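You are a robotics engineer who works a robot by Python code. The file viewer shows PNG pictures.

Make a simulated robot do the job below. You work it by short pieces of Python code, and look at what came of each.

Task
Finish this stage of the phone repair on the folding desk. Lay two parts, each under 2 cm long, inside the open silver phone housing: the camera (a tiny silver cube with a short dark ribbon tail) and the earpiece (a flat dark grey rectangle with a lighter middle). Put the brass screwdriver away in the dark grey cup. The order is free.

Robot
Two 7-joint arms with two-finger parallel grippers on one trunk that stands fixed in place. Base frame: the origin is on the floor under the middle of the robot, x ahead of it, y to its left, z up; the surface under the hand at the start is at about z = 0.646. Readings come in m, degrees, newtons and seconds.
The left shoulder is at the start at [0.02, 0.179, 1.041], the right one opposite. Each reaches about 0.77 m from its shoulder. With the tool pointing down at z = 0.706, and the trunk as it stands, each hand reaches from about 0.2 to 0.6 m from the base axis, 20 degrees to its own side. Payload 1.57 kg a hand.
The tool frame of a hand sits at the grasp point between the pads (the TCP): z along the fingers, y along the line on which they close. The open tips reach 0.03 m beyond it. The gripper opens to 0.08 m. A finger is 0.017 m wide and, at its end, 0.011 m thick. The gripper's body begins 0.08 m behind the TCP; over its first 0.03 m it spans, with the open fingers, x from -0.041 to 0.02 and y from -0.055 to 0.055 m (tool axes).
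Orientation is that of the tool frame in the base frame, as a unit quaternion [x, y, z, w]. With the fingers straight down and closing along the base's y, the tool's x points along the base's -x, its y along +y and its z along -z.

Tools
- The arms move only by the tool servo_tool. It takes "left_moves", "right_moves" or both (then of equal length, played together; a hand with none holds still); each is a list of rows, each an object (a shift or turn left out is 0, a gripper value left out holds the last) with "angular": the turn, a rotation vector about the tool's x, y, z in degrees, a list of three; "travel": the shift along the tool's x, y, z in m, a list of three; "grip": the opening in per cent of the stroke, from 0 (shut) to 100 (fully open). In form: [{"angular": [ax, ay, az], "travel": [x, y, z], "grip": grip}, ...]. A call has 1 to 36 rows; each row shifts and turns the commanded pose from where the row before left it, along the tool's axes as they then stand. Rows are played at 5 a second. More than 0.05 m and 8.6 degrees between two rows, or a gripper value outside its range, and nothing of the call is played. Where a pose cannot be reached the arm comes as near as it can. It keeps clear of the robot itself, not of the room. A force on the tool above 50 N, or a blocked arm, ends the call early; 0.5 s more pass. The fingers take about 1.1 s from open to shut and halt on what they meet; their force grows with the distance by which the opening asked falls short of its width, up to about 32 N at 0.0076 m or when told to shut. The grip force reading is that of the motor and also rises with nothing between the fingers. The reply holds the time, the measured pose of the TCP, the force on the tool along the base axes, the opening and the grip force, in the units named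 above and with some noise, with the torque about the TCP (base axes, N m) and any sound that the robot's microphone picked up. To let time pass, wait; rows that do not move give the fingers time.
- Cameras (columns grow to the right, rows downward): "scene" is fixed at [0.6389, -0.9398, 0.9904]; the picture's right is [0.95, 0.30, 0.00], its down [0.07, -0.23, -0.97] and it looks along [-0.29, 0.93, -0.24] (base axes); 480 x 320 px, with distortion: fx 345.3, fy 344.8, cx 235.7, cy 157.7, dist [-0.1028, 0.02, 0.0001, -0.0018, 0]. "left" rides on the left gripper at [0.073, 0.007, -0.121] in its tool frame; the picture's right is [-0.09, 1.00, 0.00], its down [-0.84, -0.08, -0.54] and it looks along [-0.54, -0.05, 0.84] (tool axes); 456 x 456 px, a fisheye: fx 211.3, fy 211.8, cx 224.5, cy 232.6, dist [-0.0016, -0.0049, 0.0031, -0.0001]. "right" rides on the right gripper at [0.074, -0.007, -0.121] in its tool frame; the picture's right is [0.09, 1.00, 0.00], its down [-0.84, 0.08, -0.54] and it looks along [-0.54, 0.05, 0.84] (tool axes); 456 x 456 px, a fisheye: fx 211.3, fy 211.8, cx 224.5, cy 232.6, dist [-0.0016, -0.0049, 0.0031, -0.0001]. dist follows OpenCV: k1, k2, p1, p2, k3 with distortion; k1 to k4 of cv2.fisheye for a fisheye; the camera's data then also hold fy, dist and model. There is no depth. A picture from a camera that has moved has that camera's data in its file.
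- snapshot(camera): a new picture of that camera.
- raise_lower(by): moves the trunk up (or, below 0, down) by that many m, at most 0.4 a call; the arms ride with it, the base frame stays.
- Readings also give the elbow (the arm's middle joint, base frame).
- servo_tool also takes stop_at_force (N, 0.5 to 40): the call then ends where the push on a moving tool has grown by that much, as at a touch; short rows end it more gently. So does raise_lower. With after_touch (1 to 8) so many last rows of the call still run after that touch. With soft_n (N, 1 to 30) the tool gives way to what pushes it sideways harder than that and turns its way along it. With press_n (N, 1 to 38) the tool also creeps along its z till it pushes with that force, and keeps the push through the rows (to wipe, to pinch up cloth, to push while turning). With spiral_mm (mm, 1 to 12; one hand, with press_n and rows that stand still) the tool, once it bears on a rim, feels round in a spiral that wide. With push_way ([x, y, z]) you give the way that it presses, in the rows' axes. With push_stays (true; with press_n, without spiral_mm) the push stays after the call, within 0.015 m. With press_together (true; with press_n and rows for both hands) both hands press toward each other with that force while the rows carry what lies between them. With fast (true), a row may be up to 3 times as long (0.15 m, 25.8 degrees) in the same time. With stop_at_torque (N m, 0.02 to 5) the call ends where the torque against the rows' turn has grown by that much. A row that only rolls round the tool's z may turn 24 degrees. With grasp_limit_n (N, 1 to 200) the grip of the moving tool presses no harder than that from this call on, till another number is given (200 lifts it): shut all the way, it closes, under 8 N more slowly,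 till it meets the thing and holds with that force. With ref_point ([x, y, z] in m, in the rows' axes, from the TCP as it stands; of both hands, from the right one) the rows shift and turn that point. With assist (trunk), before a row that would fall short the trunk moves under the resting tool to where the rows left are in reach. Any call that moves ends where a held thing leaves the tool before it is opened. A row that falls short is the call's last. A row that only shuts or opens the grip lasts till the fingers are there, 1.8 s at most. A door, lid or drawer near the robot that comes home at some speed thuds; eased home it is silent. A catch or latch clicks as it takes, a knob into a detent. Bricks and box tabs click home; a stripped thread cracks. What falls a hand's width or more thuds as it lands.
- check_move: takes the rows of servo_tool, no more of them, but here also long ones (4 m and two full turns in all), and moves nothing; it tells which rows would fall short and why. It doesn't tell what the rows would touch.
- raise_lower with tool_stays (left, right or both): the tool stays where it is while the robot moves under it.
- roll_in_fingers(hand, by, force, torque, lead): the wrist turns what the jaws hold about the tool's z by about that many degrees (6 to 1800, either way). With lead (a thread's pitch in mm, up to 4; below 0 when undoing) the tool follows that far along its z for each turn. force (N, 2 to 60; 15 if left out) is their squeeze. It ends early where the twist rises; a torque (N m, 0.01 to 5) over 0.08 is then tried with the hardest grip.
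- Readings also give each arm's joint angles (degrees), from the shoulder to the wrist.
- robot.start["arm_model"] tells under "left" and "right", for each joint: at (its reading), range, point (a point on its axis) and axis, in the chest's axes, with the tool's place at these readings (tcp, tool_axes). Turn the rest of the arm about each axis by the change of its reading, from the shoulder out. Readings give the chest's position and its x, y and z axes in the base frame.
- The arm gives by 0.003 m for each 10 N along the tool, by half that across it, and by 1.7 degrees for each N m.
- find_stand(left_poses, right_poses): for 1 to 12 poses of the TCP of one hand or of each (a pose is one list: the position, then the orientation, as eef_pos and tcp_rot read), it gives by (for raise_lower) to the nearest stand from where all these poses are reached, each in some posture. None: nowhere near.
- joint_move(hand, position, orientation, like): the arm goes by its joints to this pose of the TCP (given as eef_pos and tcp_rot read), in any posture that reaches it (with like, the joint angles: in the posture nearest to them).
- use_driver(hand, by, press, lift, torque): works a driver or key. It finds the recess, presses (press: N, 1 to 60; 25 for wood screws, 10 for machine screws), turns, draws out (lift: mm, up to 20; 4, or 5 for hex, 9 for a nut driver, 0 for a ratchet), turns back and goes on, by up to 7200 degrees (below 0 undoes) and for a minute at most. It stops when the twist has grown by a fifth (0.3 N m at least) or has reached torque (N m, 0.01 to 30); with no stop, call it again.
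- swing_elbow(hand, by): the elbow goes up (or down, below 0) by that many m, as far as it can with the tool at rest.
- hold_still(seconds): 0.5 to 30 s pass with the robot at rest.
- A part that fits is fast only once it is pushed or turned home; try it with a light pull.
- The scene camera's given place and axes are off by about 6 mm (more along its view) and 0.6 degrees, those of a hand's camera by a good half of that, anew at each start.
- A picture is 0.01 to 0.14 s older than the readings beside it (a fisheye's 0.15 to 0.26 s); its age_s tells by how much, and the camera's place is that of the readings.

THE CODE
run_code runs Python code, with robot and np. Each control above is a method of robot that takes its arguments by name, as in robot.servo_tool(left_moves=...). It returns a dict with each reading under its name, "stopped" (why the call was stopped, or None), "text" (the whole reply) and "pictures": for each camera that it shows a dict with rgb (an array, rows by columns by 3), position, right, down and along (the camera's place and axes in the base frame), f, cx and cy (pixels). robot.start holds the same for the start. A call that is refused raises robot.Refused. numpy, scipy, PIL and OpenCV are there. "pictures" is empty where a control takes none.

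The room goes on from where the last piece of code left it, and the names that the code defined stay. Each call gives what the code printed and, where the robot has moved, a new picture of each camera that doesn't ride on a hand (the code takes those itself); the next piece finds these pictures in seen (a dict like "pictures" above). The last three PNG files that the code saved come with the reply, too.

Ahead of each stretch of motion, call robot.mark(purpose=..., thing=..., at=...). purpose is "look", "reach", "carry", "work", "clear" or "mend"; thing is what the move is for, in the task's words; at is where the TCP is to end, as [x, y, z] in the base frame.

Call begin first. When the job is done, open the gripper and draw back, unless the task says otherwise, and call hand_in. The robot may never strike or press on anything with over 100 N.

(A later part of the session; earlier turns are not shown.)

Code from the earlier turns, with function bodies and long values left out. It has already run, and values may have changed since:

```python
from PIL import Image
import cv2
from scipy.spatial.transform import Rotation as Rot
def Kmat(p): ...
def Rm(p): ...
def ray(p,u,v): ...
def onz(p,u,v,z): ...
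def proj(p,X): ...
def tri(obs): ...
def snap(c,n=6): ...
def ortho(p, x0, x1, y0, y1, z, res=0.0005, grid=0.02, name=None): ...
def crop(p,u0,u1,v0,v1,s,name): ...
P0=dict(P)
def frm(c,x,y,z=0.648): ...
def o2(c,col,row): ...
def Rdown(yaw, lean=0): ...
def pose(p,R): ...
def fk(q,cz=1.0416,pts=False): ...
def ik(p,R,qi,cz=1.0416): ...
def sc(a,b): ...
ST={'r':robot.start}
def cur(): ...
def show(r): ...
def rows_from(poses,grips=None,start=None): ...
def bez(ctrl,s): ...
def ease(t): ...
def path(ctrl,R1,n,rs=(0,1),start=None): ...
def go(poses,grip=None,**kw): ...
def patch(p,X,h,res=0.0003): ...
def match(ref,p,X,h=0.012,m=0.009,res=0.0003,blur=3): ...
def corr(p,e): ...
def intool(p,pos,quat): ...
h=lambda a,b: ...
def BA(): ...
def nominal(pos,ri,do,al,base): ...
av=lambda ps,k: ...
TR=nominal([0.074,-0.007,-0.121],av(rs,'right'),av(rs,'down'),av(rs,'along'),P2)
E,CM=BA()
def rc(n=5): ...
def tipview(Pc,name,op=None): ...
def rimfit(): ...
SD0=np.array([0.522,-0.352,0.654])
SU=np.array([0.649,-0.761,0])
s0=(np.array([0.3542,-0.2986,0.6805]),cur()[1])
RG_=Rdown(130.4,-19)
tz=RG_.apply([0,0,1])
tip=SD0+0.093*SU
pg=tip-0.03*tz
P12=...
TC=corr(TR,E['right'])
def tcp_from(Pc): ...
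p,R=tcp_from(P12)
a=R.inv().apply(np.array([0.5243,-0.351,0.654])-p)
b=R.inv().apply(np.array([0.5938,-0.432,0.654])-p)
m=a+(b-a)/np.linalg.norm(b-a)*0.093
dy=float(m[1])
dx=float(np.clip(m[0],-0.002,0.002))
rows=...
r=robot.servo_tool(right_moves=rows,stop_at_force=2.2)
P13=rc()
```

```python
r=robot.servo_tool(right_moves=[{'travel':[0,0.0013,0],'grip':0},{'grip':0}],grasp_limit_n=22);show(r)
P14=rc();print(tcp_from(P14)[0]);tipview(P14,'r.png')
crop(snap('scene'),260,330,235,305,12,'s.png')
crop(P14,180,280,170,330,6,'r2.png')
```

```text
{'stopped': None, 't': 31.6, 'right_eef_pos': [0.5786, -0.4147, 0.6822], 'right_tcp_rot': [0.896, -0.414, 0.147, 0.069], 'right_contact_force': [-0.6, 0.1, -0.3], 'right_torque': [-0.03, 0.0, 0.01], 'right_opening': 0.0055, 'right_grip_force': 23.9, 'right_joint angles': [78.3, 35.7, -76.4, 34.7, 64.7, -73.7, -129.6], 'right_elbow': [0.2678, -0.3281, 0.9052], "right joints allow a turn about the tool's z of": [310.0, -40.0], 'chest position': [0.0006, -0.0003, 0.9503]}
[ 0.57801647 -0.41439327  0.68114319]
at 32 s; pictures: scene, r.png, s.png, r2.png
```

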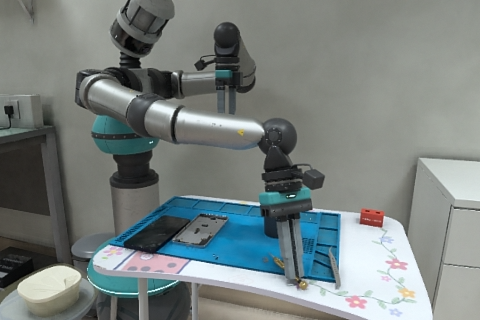

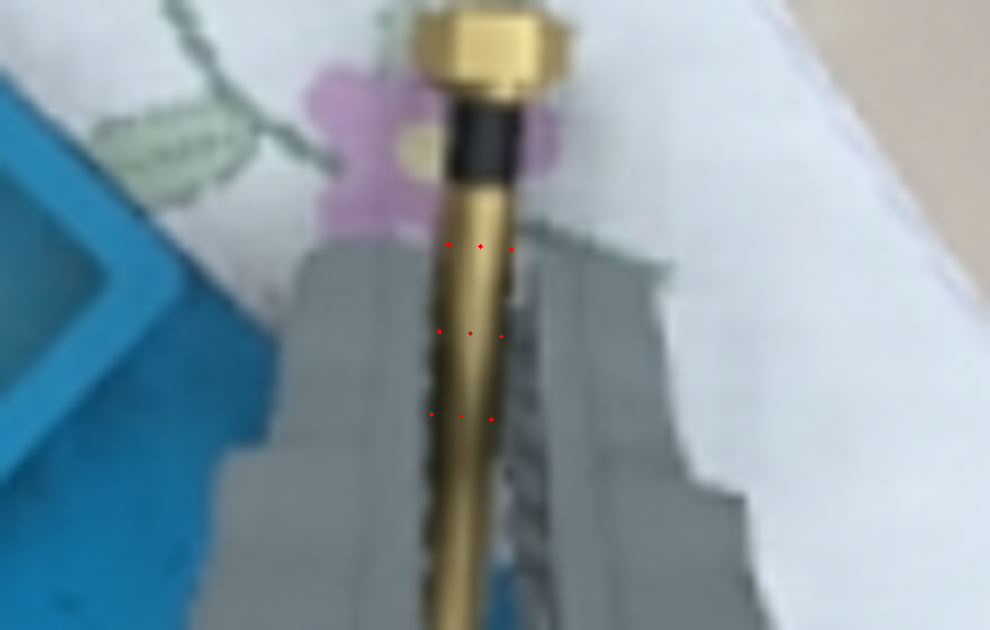

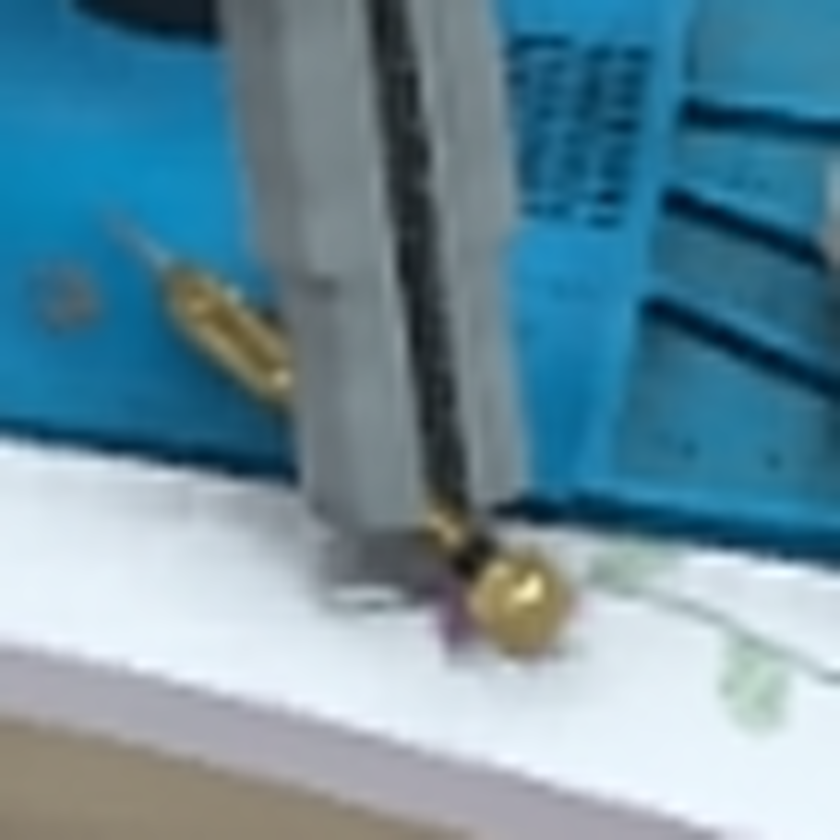

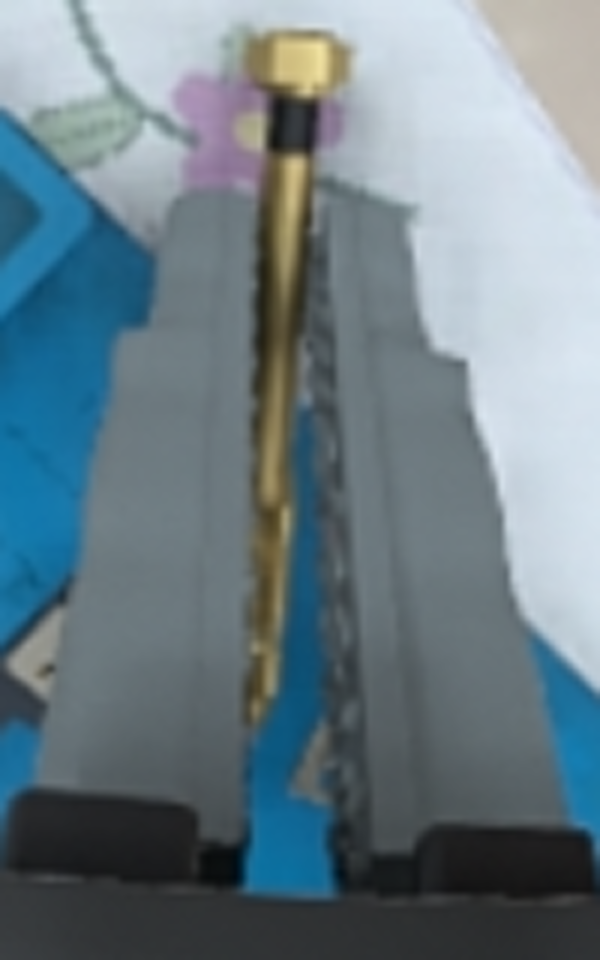

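```python
TIPT=np.array([-0.0884,0,-0.002]);GRT=np.array([0,0,0.0285])
CC=np.array([0.523,-0.248])
s0=(np.array([0.578,-0.414,0.6814]),cur()[1])
RC=Rdown(180,-83)
p_pre=np.array([CC[0]+0.006,CC[1],0.736])-RC.apply(TIPT)
p_end=np.array([CC[0]-0.02,CC[1],0.654])-RC.apply(TIPT)
print(p_pre,p_end)
ps=path([s0[0]+[-0.012,0.012,0.09],p_pre+[0,-0.06,0.035],p_pre],RC,20,rs=(0.12,0.92),start=s0)
rows=rows_from(ps,start=s0)
q=np.array(ST['r']['right_joint angles'])
for (p,R),row in zip(ps,rows):
    t=p+R.apply(TIPT);q,e=ik(p,R,q,0.9503)
    print(np.round(p,3),np.round(t,3),'tip r %.3f'%np.hypot(*(t[:2]-CC)),'wrist',np.round(p-0.21*R.apply([0,0,1]),3),round(np.linalg.norm(row['angular']),1),np.round(q),round(e,1))
ck=robot.check_move(right_moves=rows+rows_from([(p_end,RC)],start=ps[-1]))['text'];print(ck)
if ck.startswith('every'):
    robot.mark(purpose='carry',thing='brass screwdriver',at=[float(a) for a in p_end])
    r=robot.servo_tool(right_moves=rows[:3]);show(r)
    P15=rc();crop(P15,180,280,170,330,6,'r2.png');crop(snap('scene'),250,330,220,300,12,'s.png')
```

```text
[ 0.54175834 -0.248       0.82349734] [ 0.51575834 -0.248       0.74149734]
[ 0.577 -0.413  0.687] [ 0.522 -0.349  0.661] tip r 0.101 wrist [ 0.534 -0.362  0.886] 0.0 [  79.   37.  -76.   37.   65.  -75. -128.] 0.0
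[ 0.576 -0.411  0.696] [ 0.521 -0.347  0.669] tip r 0.099 wrist [ 0.533 -0.36   0.895] 0.0 [  79.   38.  -76.   39.   65.  -76. -127.] 0.0
[ 0.574 -0.409  0.706] [ 0.519 -0.345  0.678] tip r 0.097 wrist [ 0.527 -0.356  0.904] 1.3 [  80.   40.  -77.   45.   64.  -77. -125.] 0.0
[ 0.572 -0.405  0.718] [ 0.517 -0.343  0.687] tip r 0.096 wrist [ 0.516 -0.35   0.913] 3.0 [  80.   44.  -77.   53.   63.  -77. -122.] 0.0
[ 0.57  -0.399  0.731] [ 0.514 -0.341  0.696] tip r 0.093 wrist [ 0.502 -0.342  0.922] 3.9 [  80.   48.  -77.   62.   61.  -77. -119.] 0.0
[ 0.567 -0.392  0.745] [ 0.511 -0.337  0.705] tip r 0.090 wrist [ 0.484 -0.333  0.929] 4.8 [  80.   52.  -76.   71.   58.  -76. -116.] 0.0
[ 0.565 -0.383  0.76 ] [ 0.509 -0.333  0.713] tip r 0.086 wrist [ 0.466 -0.324  0.935] 5.4 [  79.   55.  -76.   79.   55.  -74. -114.] 0.0
[ 0.562 -0.373  0.774] [ 0.507 -0.328  0.721] tip r 0.082 wrist [ 0.446 -0.313  0.939] 5.9 [  79.   58.  -76.   87.   52.  -72. -111.] 0.0
[ 0.558 -0.362  0.787] [ 0.506 -0.322  0.729] tip r 0.076 wrist [ 0.426 -0.303  0.939] 6.3 [  78.   61.  -76.   94.   47.  -70. -109.] 0.0
[ 0.555 -0.349  0.799] [ 0.505 -0.315  0.735] tip r 0.069 wrist [ 0.407 -0.294  0.937] 6.5 [  77.   64.  -76.  100.   42.  -68. -107.] 0.0
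[ 0.552 -0.336  0.81 ] [ 0.506 -0.308  0.74 ] tip r 0.062 wrist [ 0.389 -0.286  0.932] 6.6 [  76.   66.  -76.  105.   37.  -65. -105.] 0.0
[ 0.55  -0.322  0.818] [ 0.508 -0.3    0.744] tip r 0.054 wrist [ 0.374 -0.278  0.924] 6.5 [  75.   67.  -77.  110.   30.  -62. -102.] 0.0
[ 0.548 -0.309  0.825] [ 0.511 -0.292  0.746] tip r 0.045 wrist [ 0.361 -0.273  0.914] 6.3 [  73.   68.  -77.  113.   23.  -59. -100.] 0.0
[ 0.546 -0.297  0.829] [ 0.515 -0.284  0.747] tip r 0.037 wrist [ 0.351 -0.268  0.902] 5.9 [ 71.  69. -77. 116.  15. -56. -97.] 0.0
[ 0.544 -0.285  0.831] [ 0.518 -0.276  0.747] tip r 0.029 wrist [ 0.344 -0.264  0.89 ] 5.3 [ 69.  70. -77. 117.   8. -54. -94.] 0.0
[ 0.543 -0.274  0.831] [ 0.522 -0.269  0.746] tip r 0.021 wrist [ 0.339 -0.261  0.877] 4.6 [ 66.  69. -77. 118.   1. -52. -92.] 0.0
[ 0.542 -0.265  0.83 ] [ 0.526 -0.263  0.743] tip r 0.015 wrist [ 0.335 -0.259  0.866] 3.8 [ 64.  69. -77. 118.  -6. -50. -89.] 0.0
[ 0.542 -0.258  0.828] [ 0.528 -0.257  0.741] tip r 0.011 wrist [ 0.334 -0.256  0.856] 2.8 [ 63.  69. -78. 118. -11. -49. -87.] 0.0
[ 0.542 -0.252  0.826] [ 0.529 -0.252  0.738] tip r 0.007 wrist [ 0.333 -0.252  0.851] 0.8 [ 62.  68. -78. 118. -12. -50. -87.] 0.0
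[ 0.542 -0.248  0.823] [ 0.529 -0.248  0.736] tip r 0.006 wrist [ 0.333 -0.248  0.849] 0.0 [ 62.  67. -78. 118. -13. -50. -86.] 0.0
every row is in reach
{'stopped': None, 't': 32.7, 'right_eef_pos': [0.5743, -0.4094, 0.7062], 'right_tcp_rot': [0.897, -0.406, 0.16, 0.068], 'right_contact_force': [0.2, 0.2, -0.5], 'right_torque': [0.02, -0.04, 0.06], 'right_opening': 0.0058, 'right_grip_force': 19.2, 'right_joint angles': [79.4, 40.8, -76.2, 46.0, 63.6, -77.1, -125.1], 'right_elbow': [0.2555, -0.3495, 0.9114], "right joints allow a turn about the tool's z of": [310.0, -40.0], 'chest position': [0.0006, -0.0004, 0.9503]}
at 33 s; pictures: scene, r2.png, s.png
```

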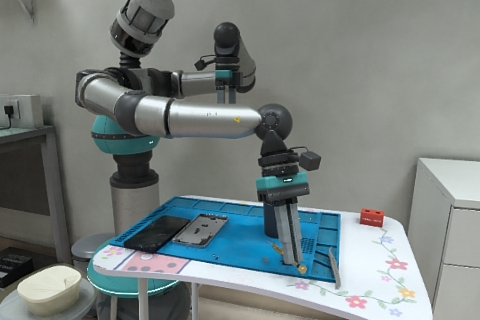

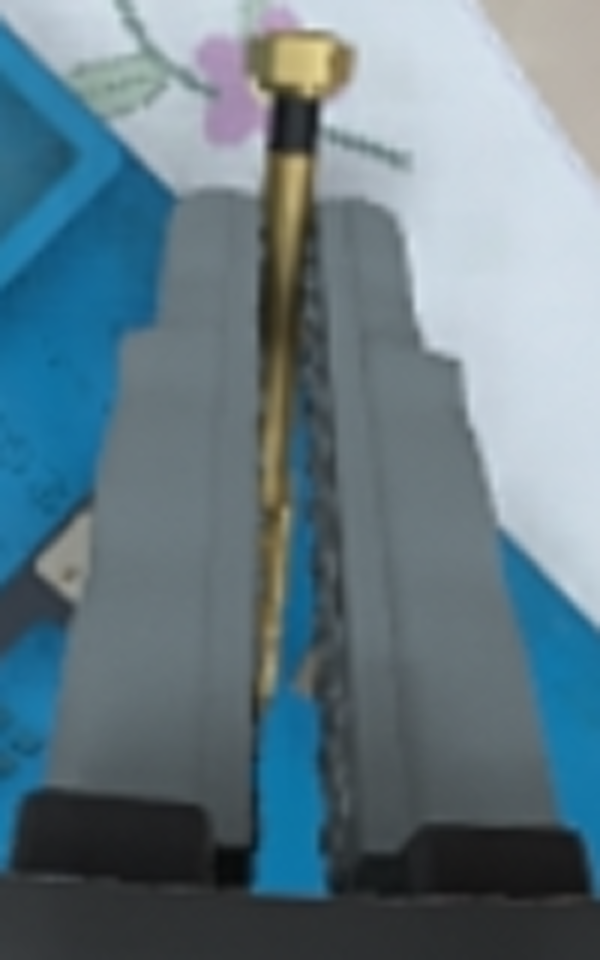

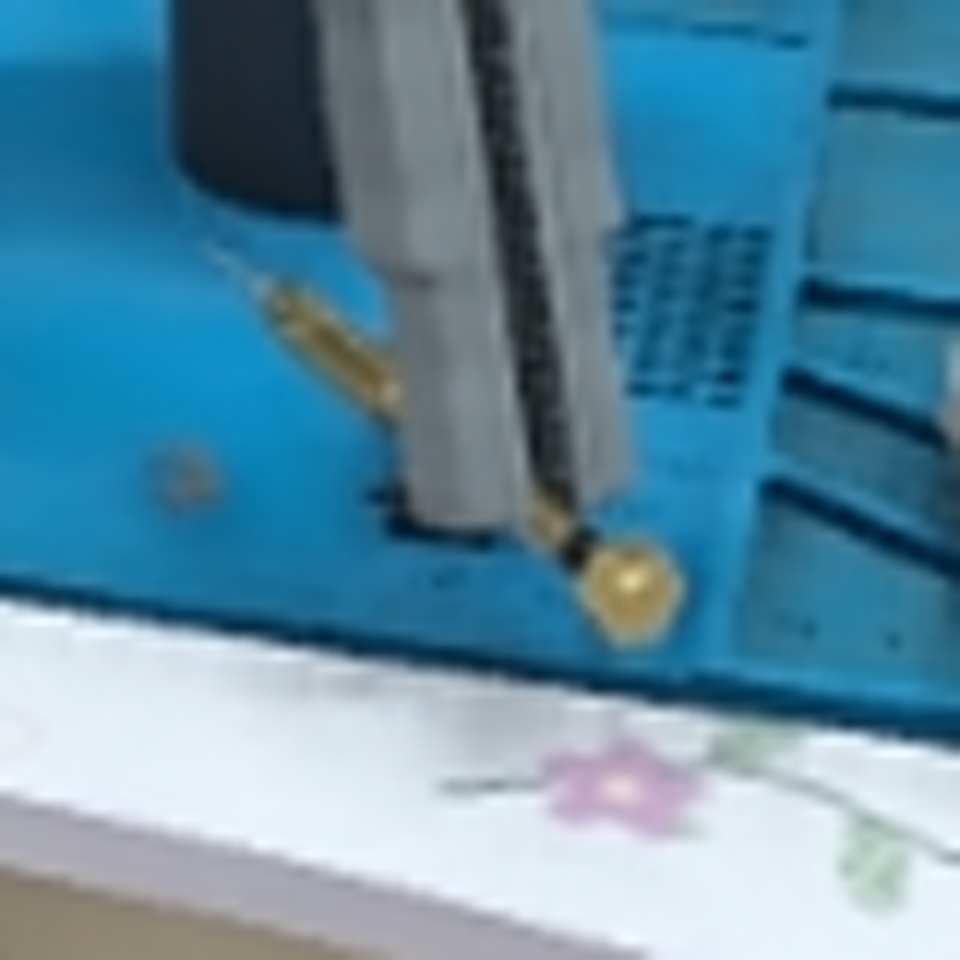

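```python
r=robot.servo_tool(right_moves=rows[3:]);show(r)
P16=rc();S16=corr(snap('scene'),E['scene']);L16=corr(snap('left'),E['left'])
def over(Pc,box,s,name):
    u0,u1,v0,v1=box;im=cv2.resize(Pc['rgb'][v0:v1,u0:u1],None,fx=s,fy=s,interpolation=cv2.INTER_CUBIC);p,R=cur()
    a=np.linspace(0,2*np.pi,17)
    pts=[p+R.apply(TIPT),p+R.apply(GRT)]+[[CC[0]+0.033*np.cos(t),CC[1]+0.033*np.sin(t),0.722] for t in a]
    for u,v in proj(Pc,pts): cv2.circle(im,(int((u-u0+.5)*s),int((v-v0+.5)*s)),2,(255,0,0),-1)
    Image.fromarray(im).save(name)
over(P16,(100,356,60,316),4,'r.png');over(S16,(200,340,110,250),7,'s.png');over(L16,(0,228,130,358),4,'l.png')
```

```text
{'stopped': None, 't': 36.5, 'right_eef_pos': [0.5414, -0.2471, 0.8237], 'right_tcp_rot': [0.749, 0.004, 0.663, 0.0], 'right_contact_force': [-0.5, 0.2, -1.1], 'right_torque': [-0.01, 0.02, 0.01], 'right_opening': 0.0058, 'right_grip_force': 19.7, 'right_joint angles': [62.8, 67.5, -79.0, 118.5, -13.0, -50.4, -86.3], 'right_elbow': [0.142, -0.4399, 0.8906], "right joints allow a turn about the tool's z of": [350.0, -120.0], 'chest position': [0.0006, -0.0003, 0.95]}
at 36 s; pictures: scene, r.png, s.png, l.png
```

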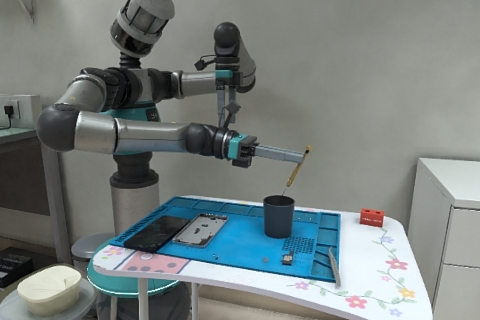

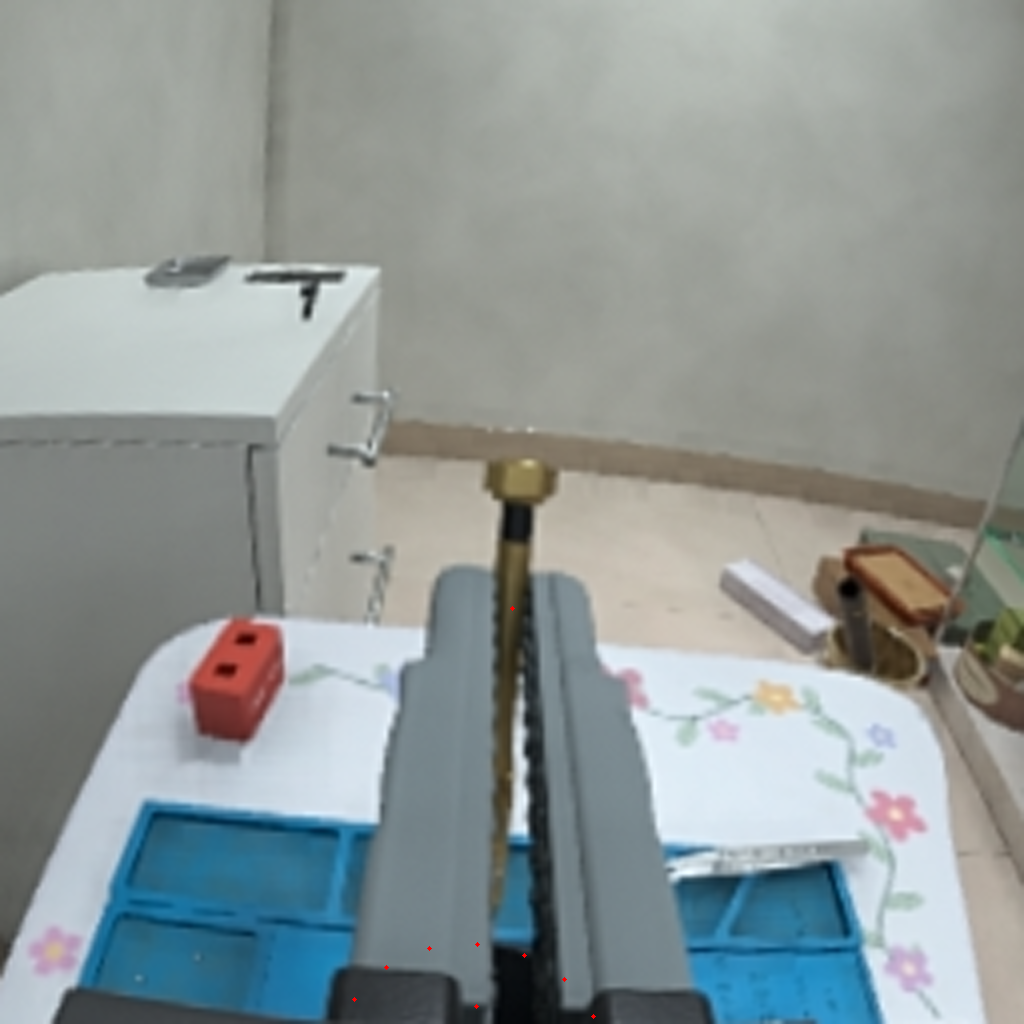

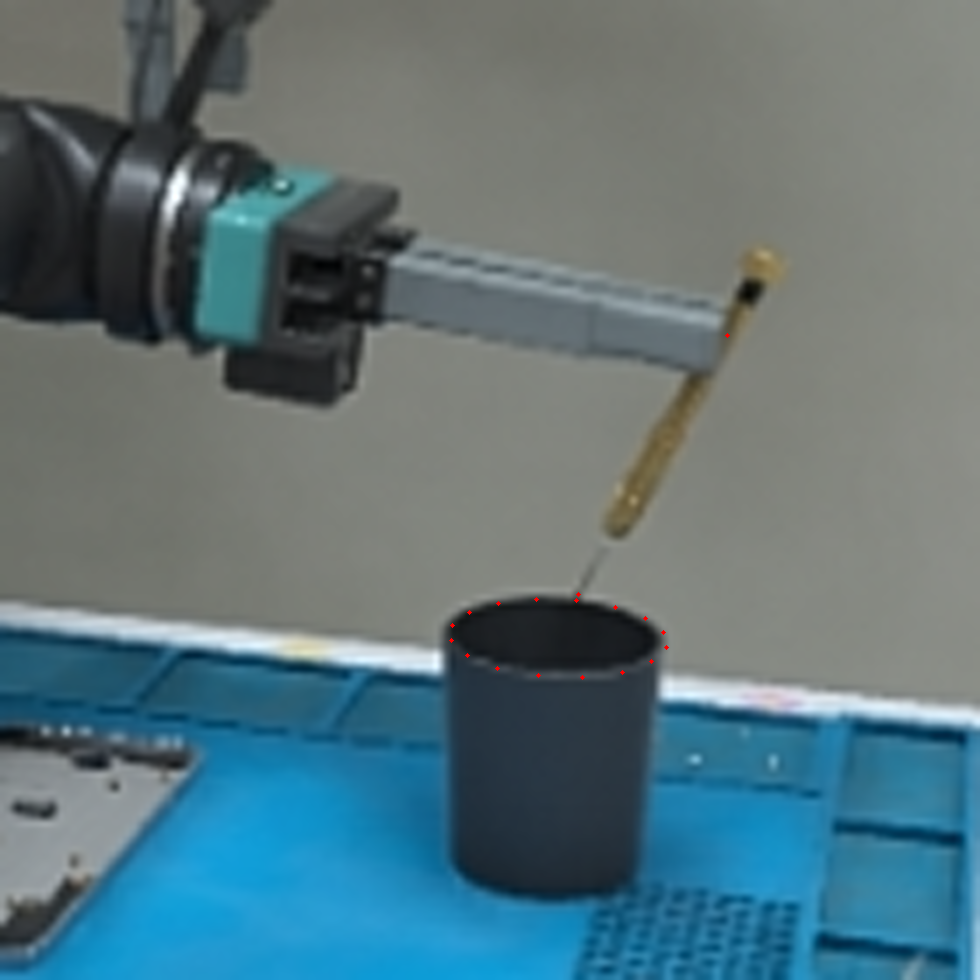

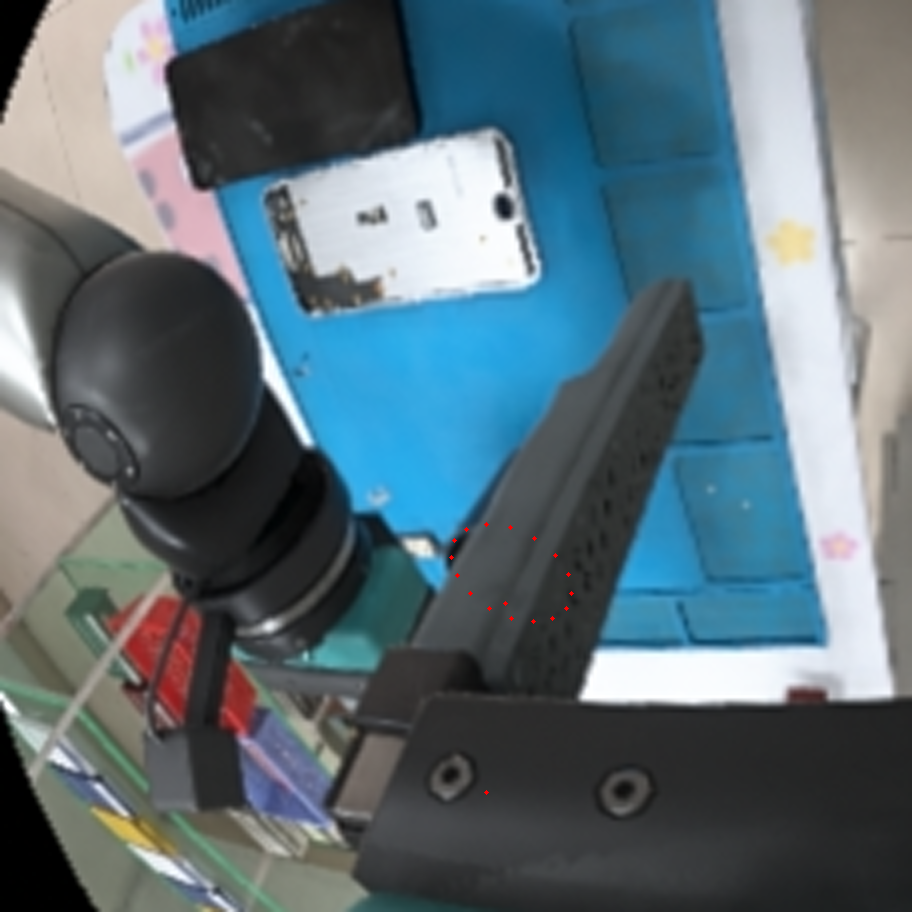

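```python
CC=np.array([0.5215,-0.248])
s0=(np.array([0.5415,-0.2475,0.8236]),cur()[1])
RC2=Rdown(180,-81.5)
p_in=np.array([CC[0]-0.021,CC[1],0.659])-RC2.apply(TIPT);print(p_in)
ps=path([p_in],RC2,8,start=s0)
r=robot.servo_tool(right_moves=rows_from(ps,start=s0));show(r)
P17=rc();S17=corr(snap('scene'),E['scene'])
over(P17,(130,330,130,330),5,'r.png');over(S17,(180,330,140,260),7,'s.png')
```

```text
[ 0.51554438 -0.248       0.74613338]
{'stopped': None, 't': 38.6, 'right_eef_pos': [0.5148, -0.2485, 0.7457], 'right_tcp_rot': [0.758, -0.003, 0.652, 0.0], 'right_contact_force': [-0.6, -0.6, -0.1], 'right_torque': [-0.01, -0.05, 0.01], 'right_opening': 0.0058, 'right_grip_force': 19.6, 'right_joint angles': [51.5, 66.5, -80.9, 116.9, -27.7, -52.3, -75.8], 'right_elbow': [0.1336, -0.4345, 0.8668], "right joints allow a turn about the tool's z of": [360.0, -120.0], 'chest position': [0.0007, -0.0003, 0.9501]}
at 39 s; pictures: scene, r.png, s.png
```

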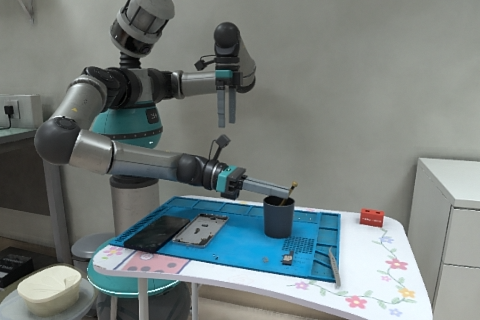

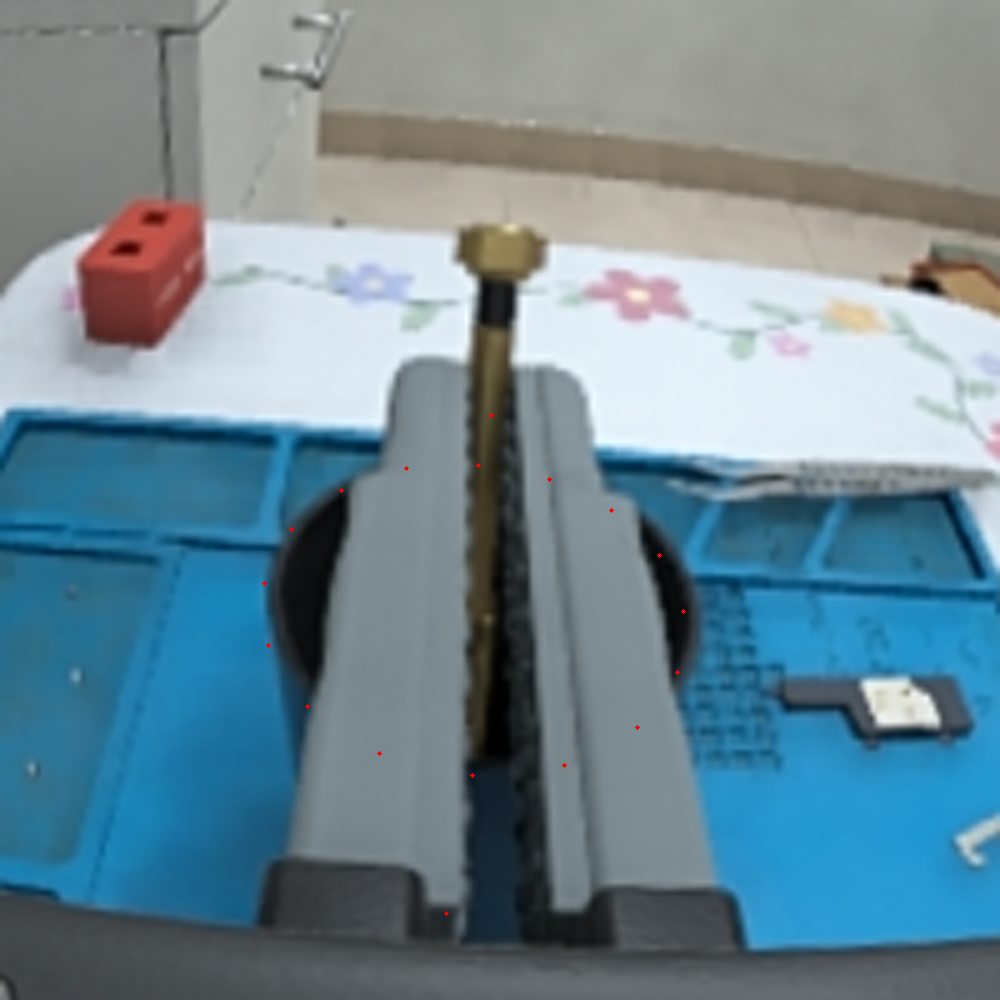

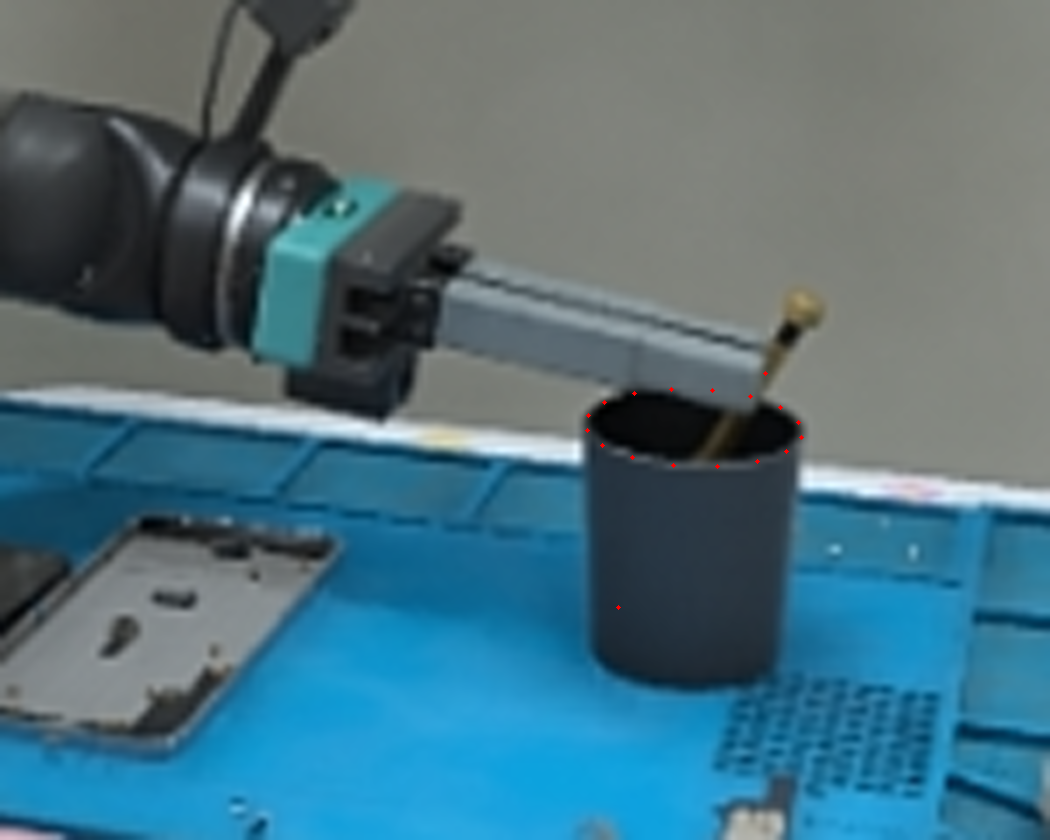

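```python
R=cur()[1];d=R.inv().apply([0,0,-1.0])
rows=[{'travel':[float(a) for a in d*s]} for s in [0.0015,0.0012]+[0.0008]*8]
r=robot.servo_tool(right_moves=rows,stop_at_force=1.5);show(r)
P18=rc();S18=corr(snap('scene'),E['scene']);print(cur()[0]+cur()[1].apply(TIPT))
over(P18,(130,330,130,330),5,'r.png');over(S18,(180,330,140,260),7,'s.png')
```

```text
{'stopped': "stopped in row 7 (right hand): the force on the tool changed by as much as was asked; the commanded pose now lies on the row's line, as far along as the tool got", 't': 40.5, 'right_eef_pos': [0.5154, -0.247, 0.7416], 'right_tcp_rot': [0.758, -0.003, 0.652, 0.0], 'right_contact_force': [0.8, -0.8, 0.4], 'right_torque': [0.02, 0.02, -0.01], 'right_opening': 0.0058, 'right_grip_force': 19.7, 'right_joint angles': [50.9, 66.1, -81.0, 116.3, -28.4, -52.2, -75.3], 'right_elbow': [0.1354, -0.4363, 0.8628], "right joints allow a turn about the tool's z of": [360.0, -120.0], 'chest position': [0.0006, -0.0003, 0.95]}
["stopped in row 7 (right hand): the force on the tool changed by as much as was asked; the commanded pose now lies on the row's line, as far along as the tool got"]
[ 0.50020676 -0.24659     0.65449341]
at 41 s; pictures: scene, r.png, s.png
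```

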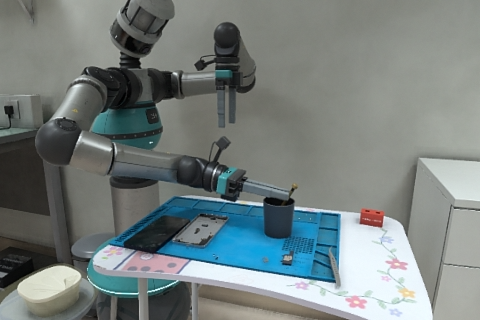

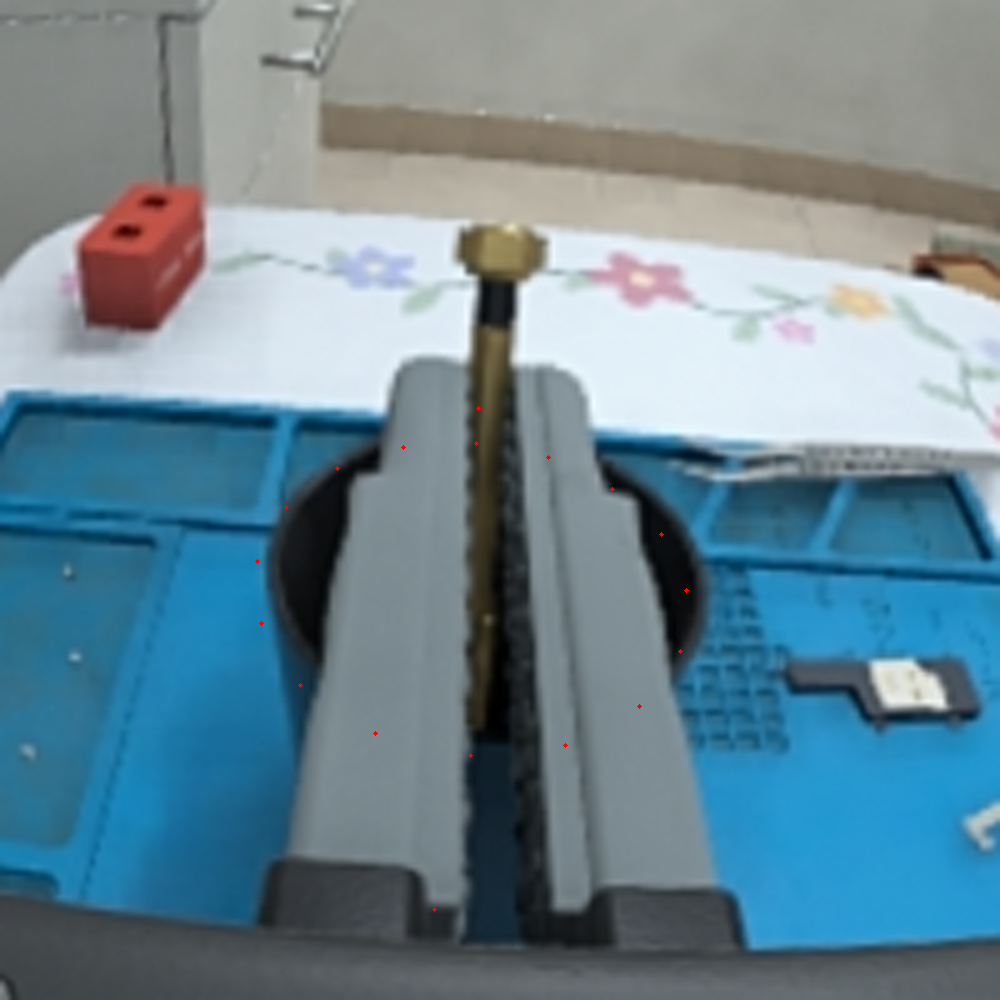

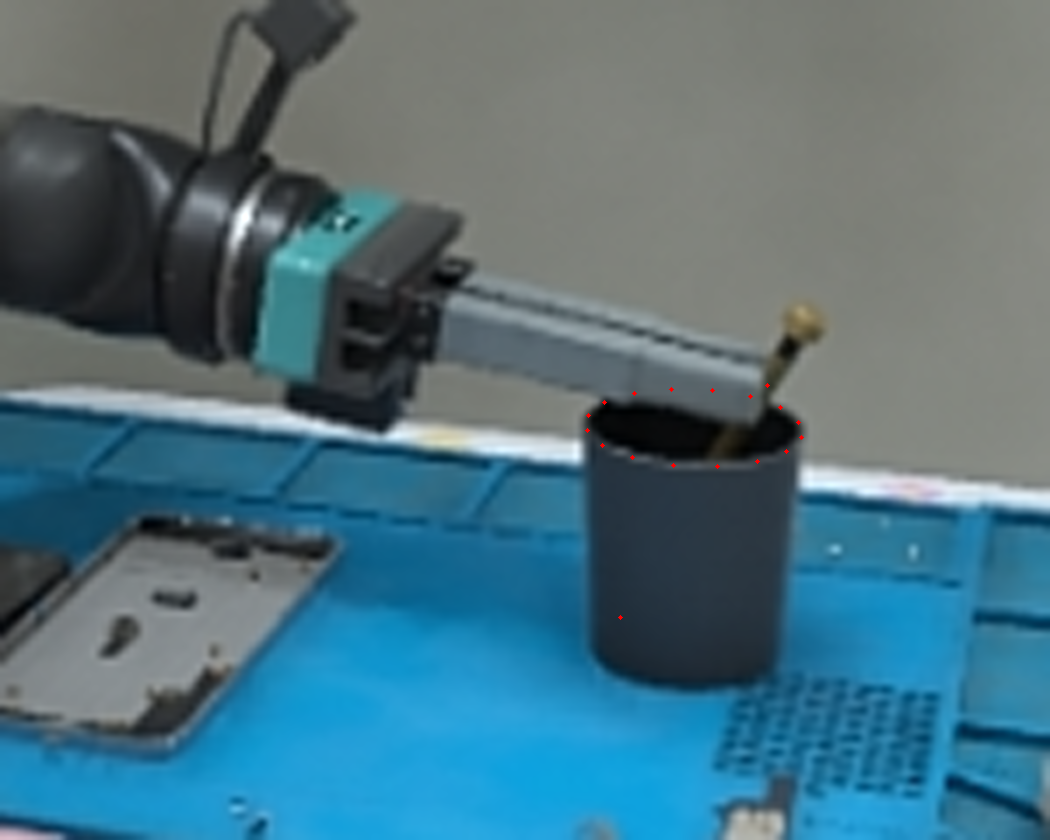

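```python
robot.mark(purpose='clear',thing='brass screwdriver',at=[0.44,-0.275,0.84])
r=robot.servo_tool(right_moves=[{'grip':25}]);show(r)
import time;time.sleep(0.6)
P19=rc(2);S19=corr(snap('scene',2),E['scene'])
over(P19,(130,330,130,330),5,'r.png');over(S19,(180,330,140,260),7,'s.png')
```

```text
{'stopped': None, 't': 41.1, 'right_eef_pos': [0.5153, -0.2471, 0.7416], 'right_tcp_rot': [0.758, -0.003, 0.652, 0.0], 'right_contact_force': [-0.2, 0.5, 0.4], 'right_mean force': [0.06, -0.26, -0.32], 'right_torque': [0.0, -0.01, 0.01], 'right_opening': 0.0198, 'right_grip_force': 0.1, 'right_joint angles': [50.9, 66.1, -81.0, 116.3, -28.4, -52.2, -75.3], 'right_elbow': [0.1354, -0.4363, 0.8628], "right joints allow a turn about the tool's z of": [360.0, -120.0], 'chest position': [0.0006, -0.0003, 0.95]}
at 41 s; pictures: scene, r.png, s.png
```

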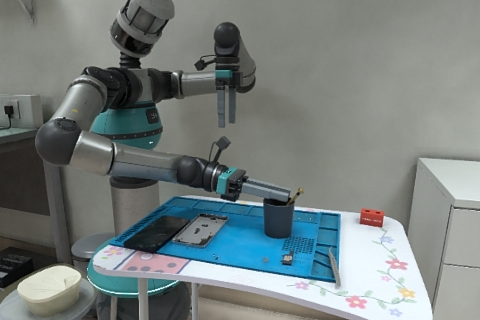

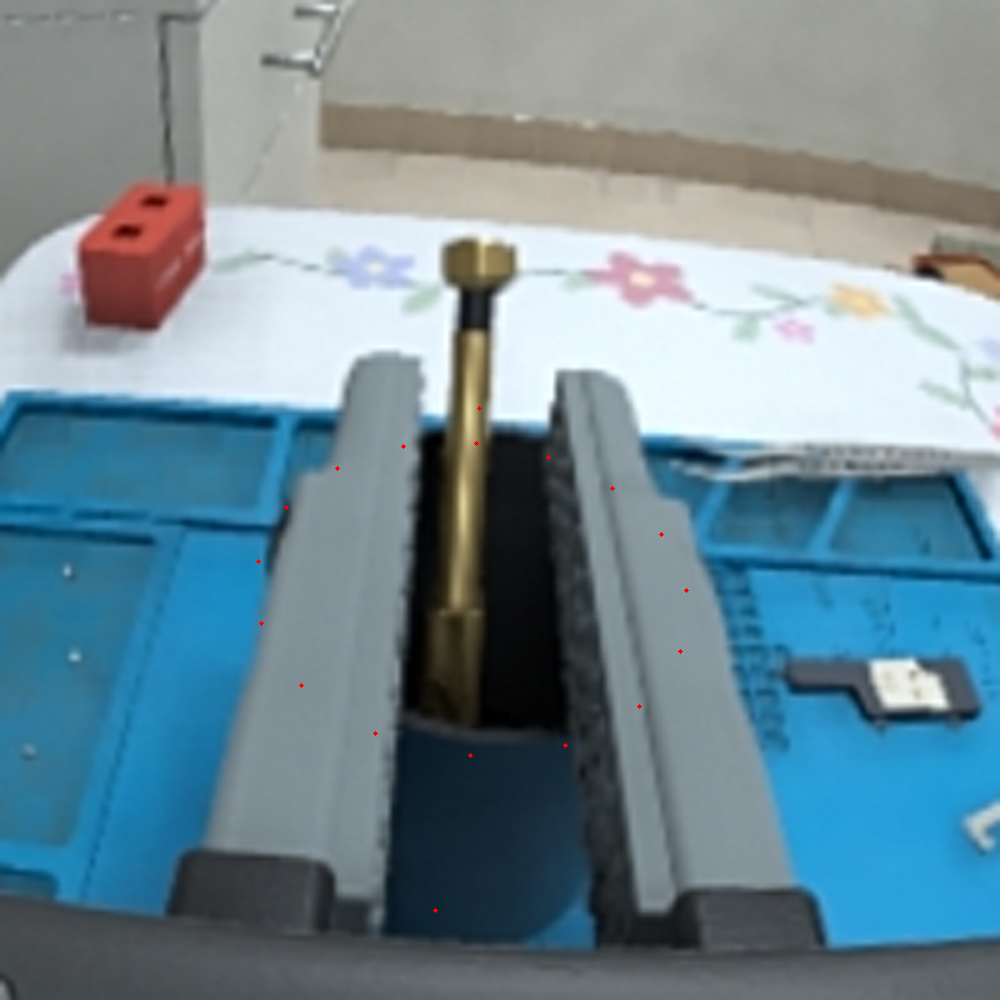

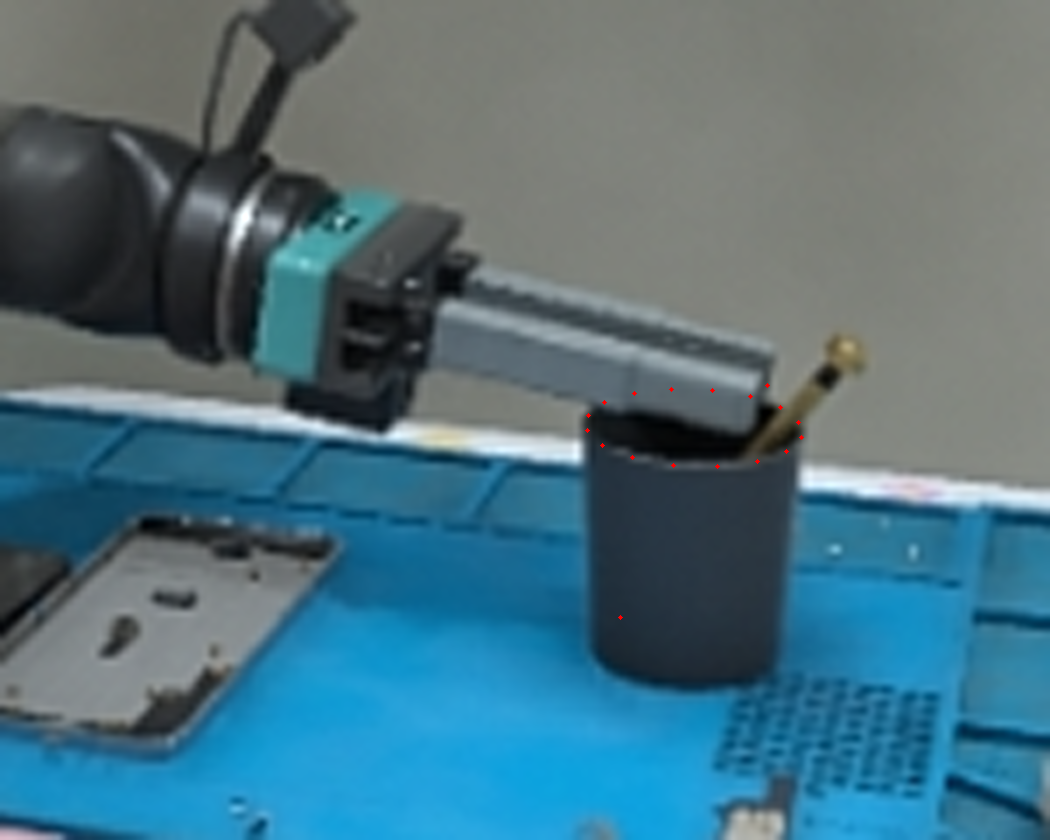

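```python
ps=path([[0.475,-0.248,0.78],[0.44,-0.275,0.84]],Rdown(186,-68),8)
rows=rows_from(ps,[None,None]+[100]*6)
ck=robot.check_move(right_moves=rows)['text'];print(ck)
if ck.startswith('every'):
    r=robot.servo_tool(right_moves=rows);show(r)
SF=snap('scene',8);LF=corr(snap('left'),E['left']);RF=rc()
Image.fromarray(np.vstack([cv2.resize(a['rgb'][175:320,85:435],None,fx=4,fy=4,interpolation=cv2.INTER_CUBIC) for a in (P0['scene'],SF)])).save('s.png')
Image.fromarray(RF['rgb']).resize((912,912),Image.LANCZOS).save('r.png')
crop(LF,20,200,110,290,5,'l.png')
```

```text
every row is in reach
{'stopped': None, 't': 43.2, 'right_eef_pos': [0.4394, -0.2735, 0.8395], 'right_tcp_rot': [0.826, 0.044, 0.562, -0.027], 'right_contact_force': [-0.6, 0.5, 0.5], 'right_torque': [-0.02, 0.02, 0.02], 'right_opening': 0.0799, 'right_grip_force': 0.1, 'right_joint angles': [65.9, 91.2, -74.2, 137.8, 20.0, -42.6, -105.8], 'right_elbow': [0.0407, -0.4715, 0.9472], "right joints allow a turn about the tool's z of": [270.0, -60.0], 'chest position': [0.0007, -0.0003, 0.95]}
at 43 s; pictures: scene, s.png, r.png, l.png
```

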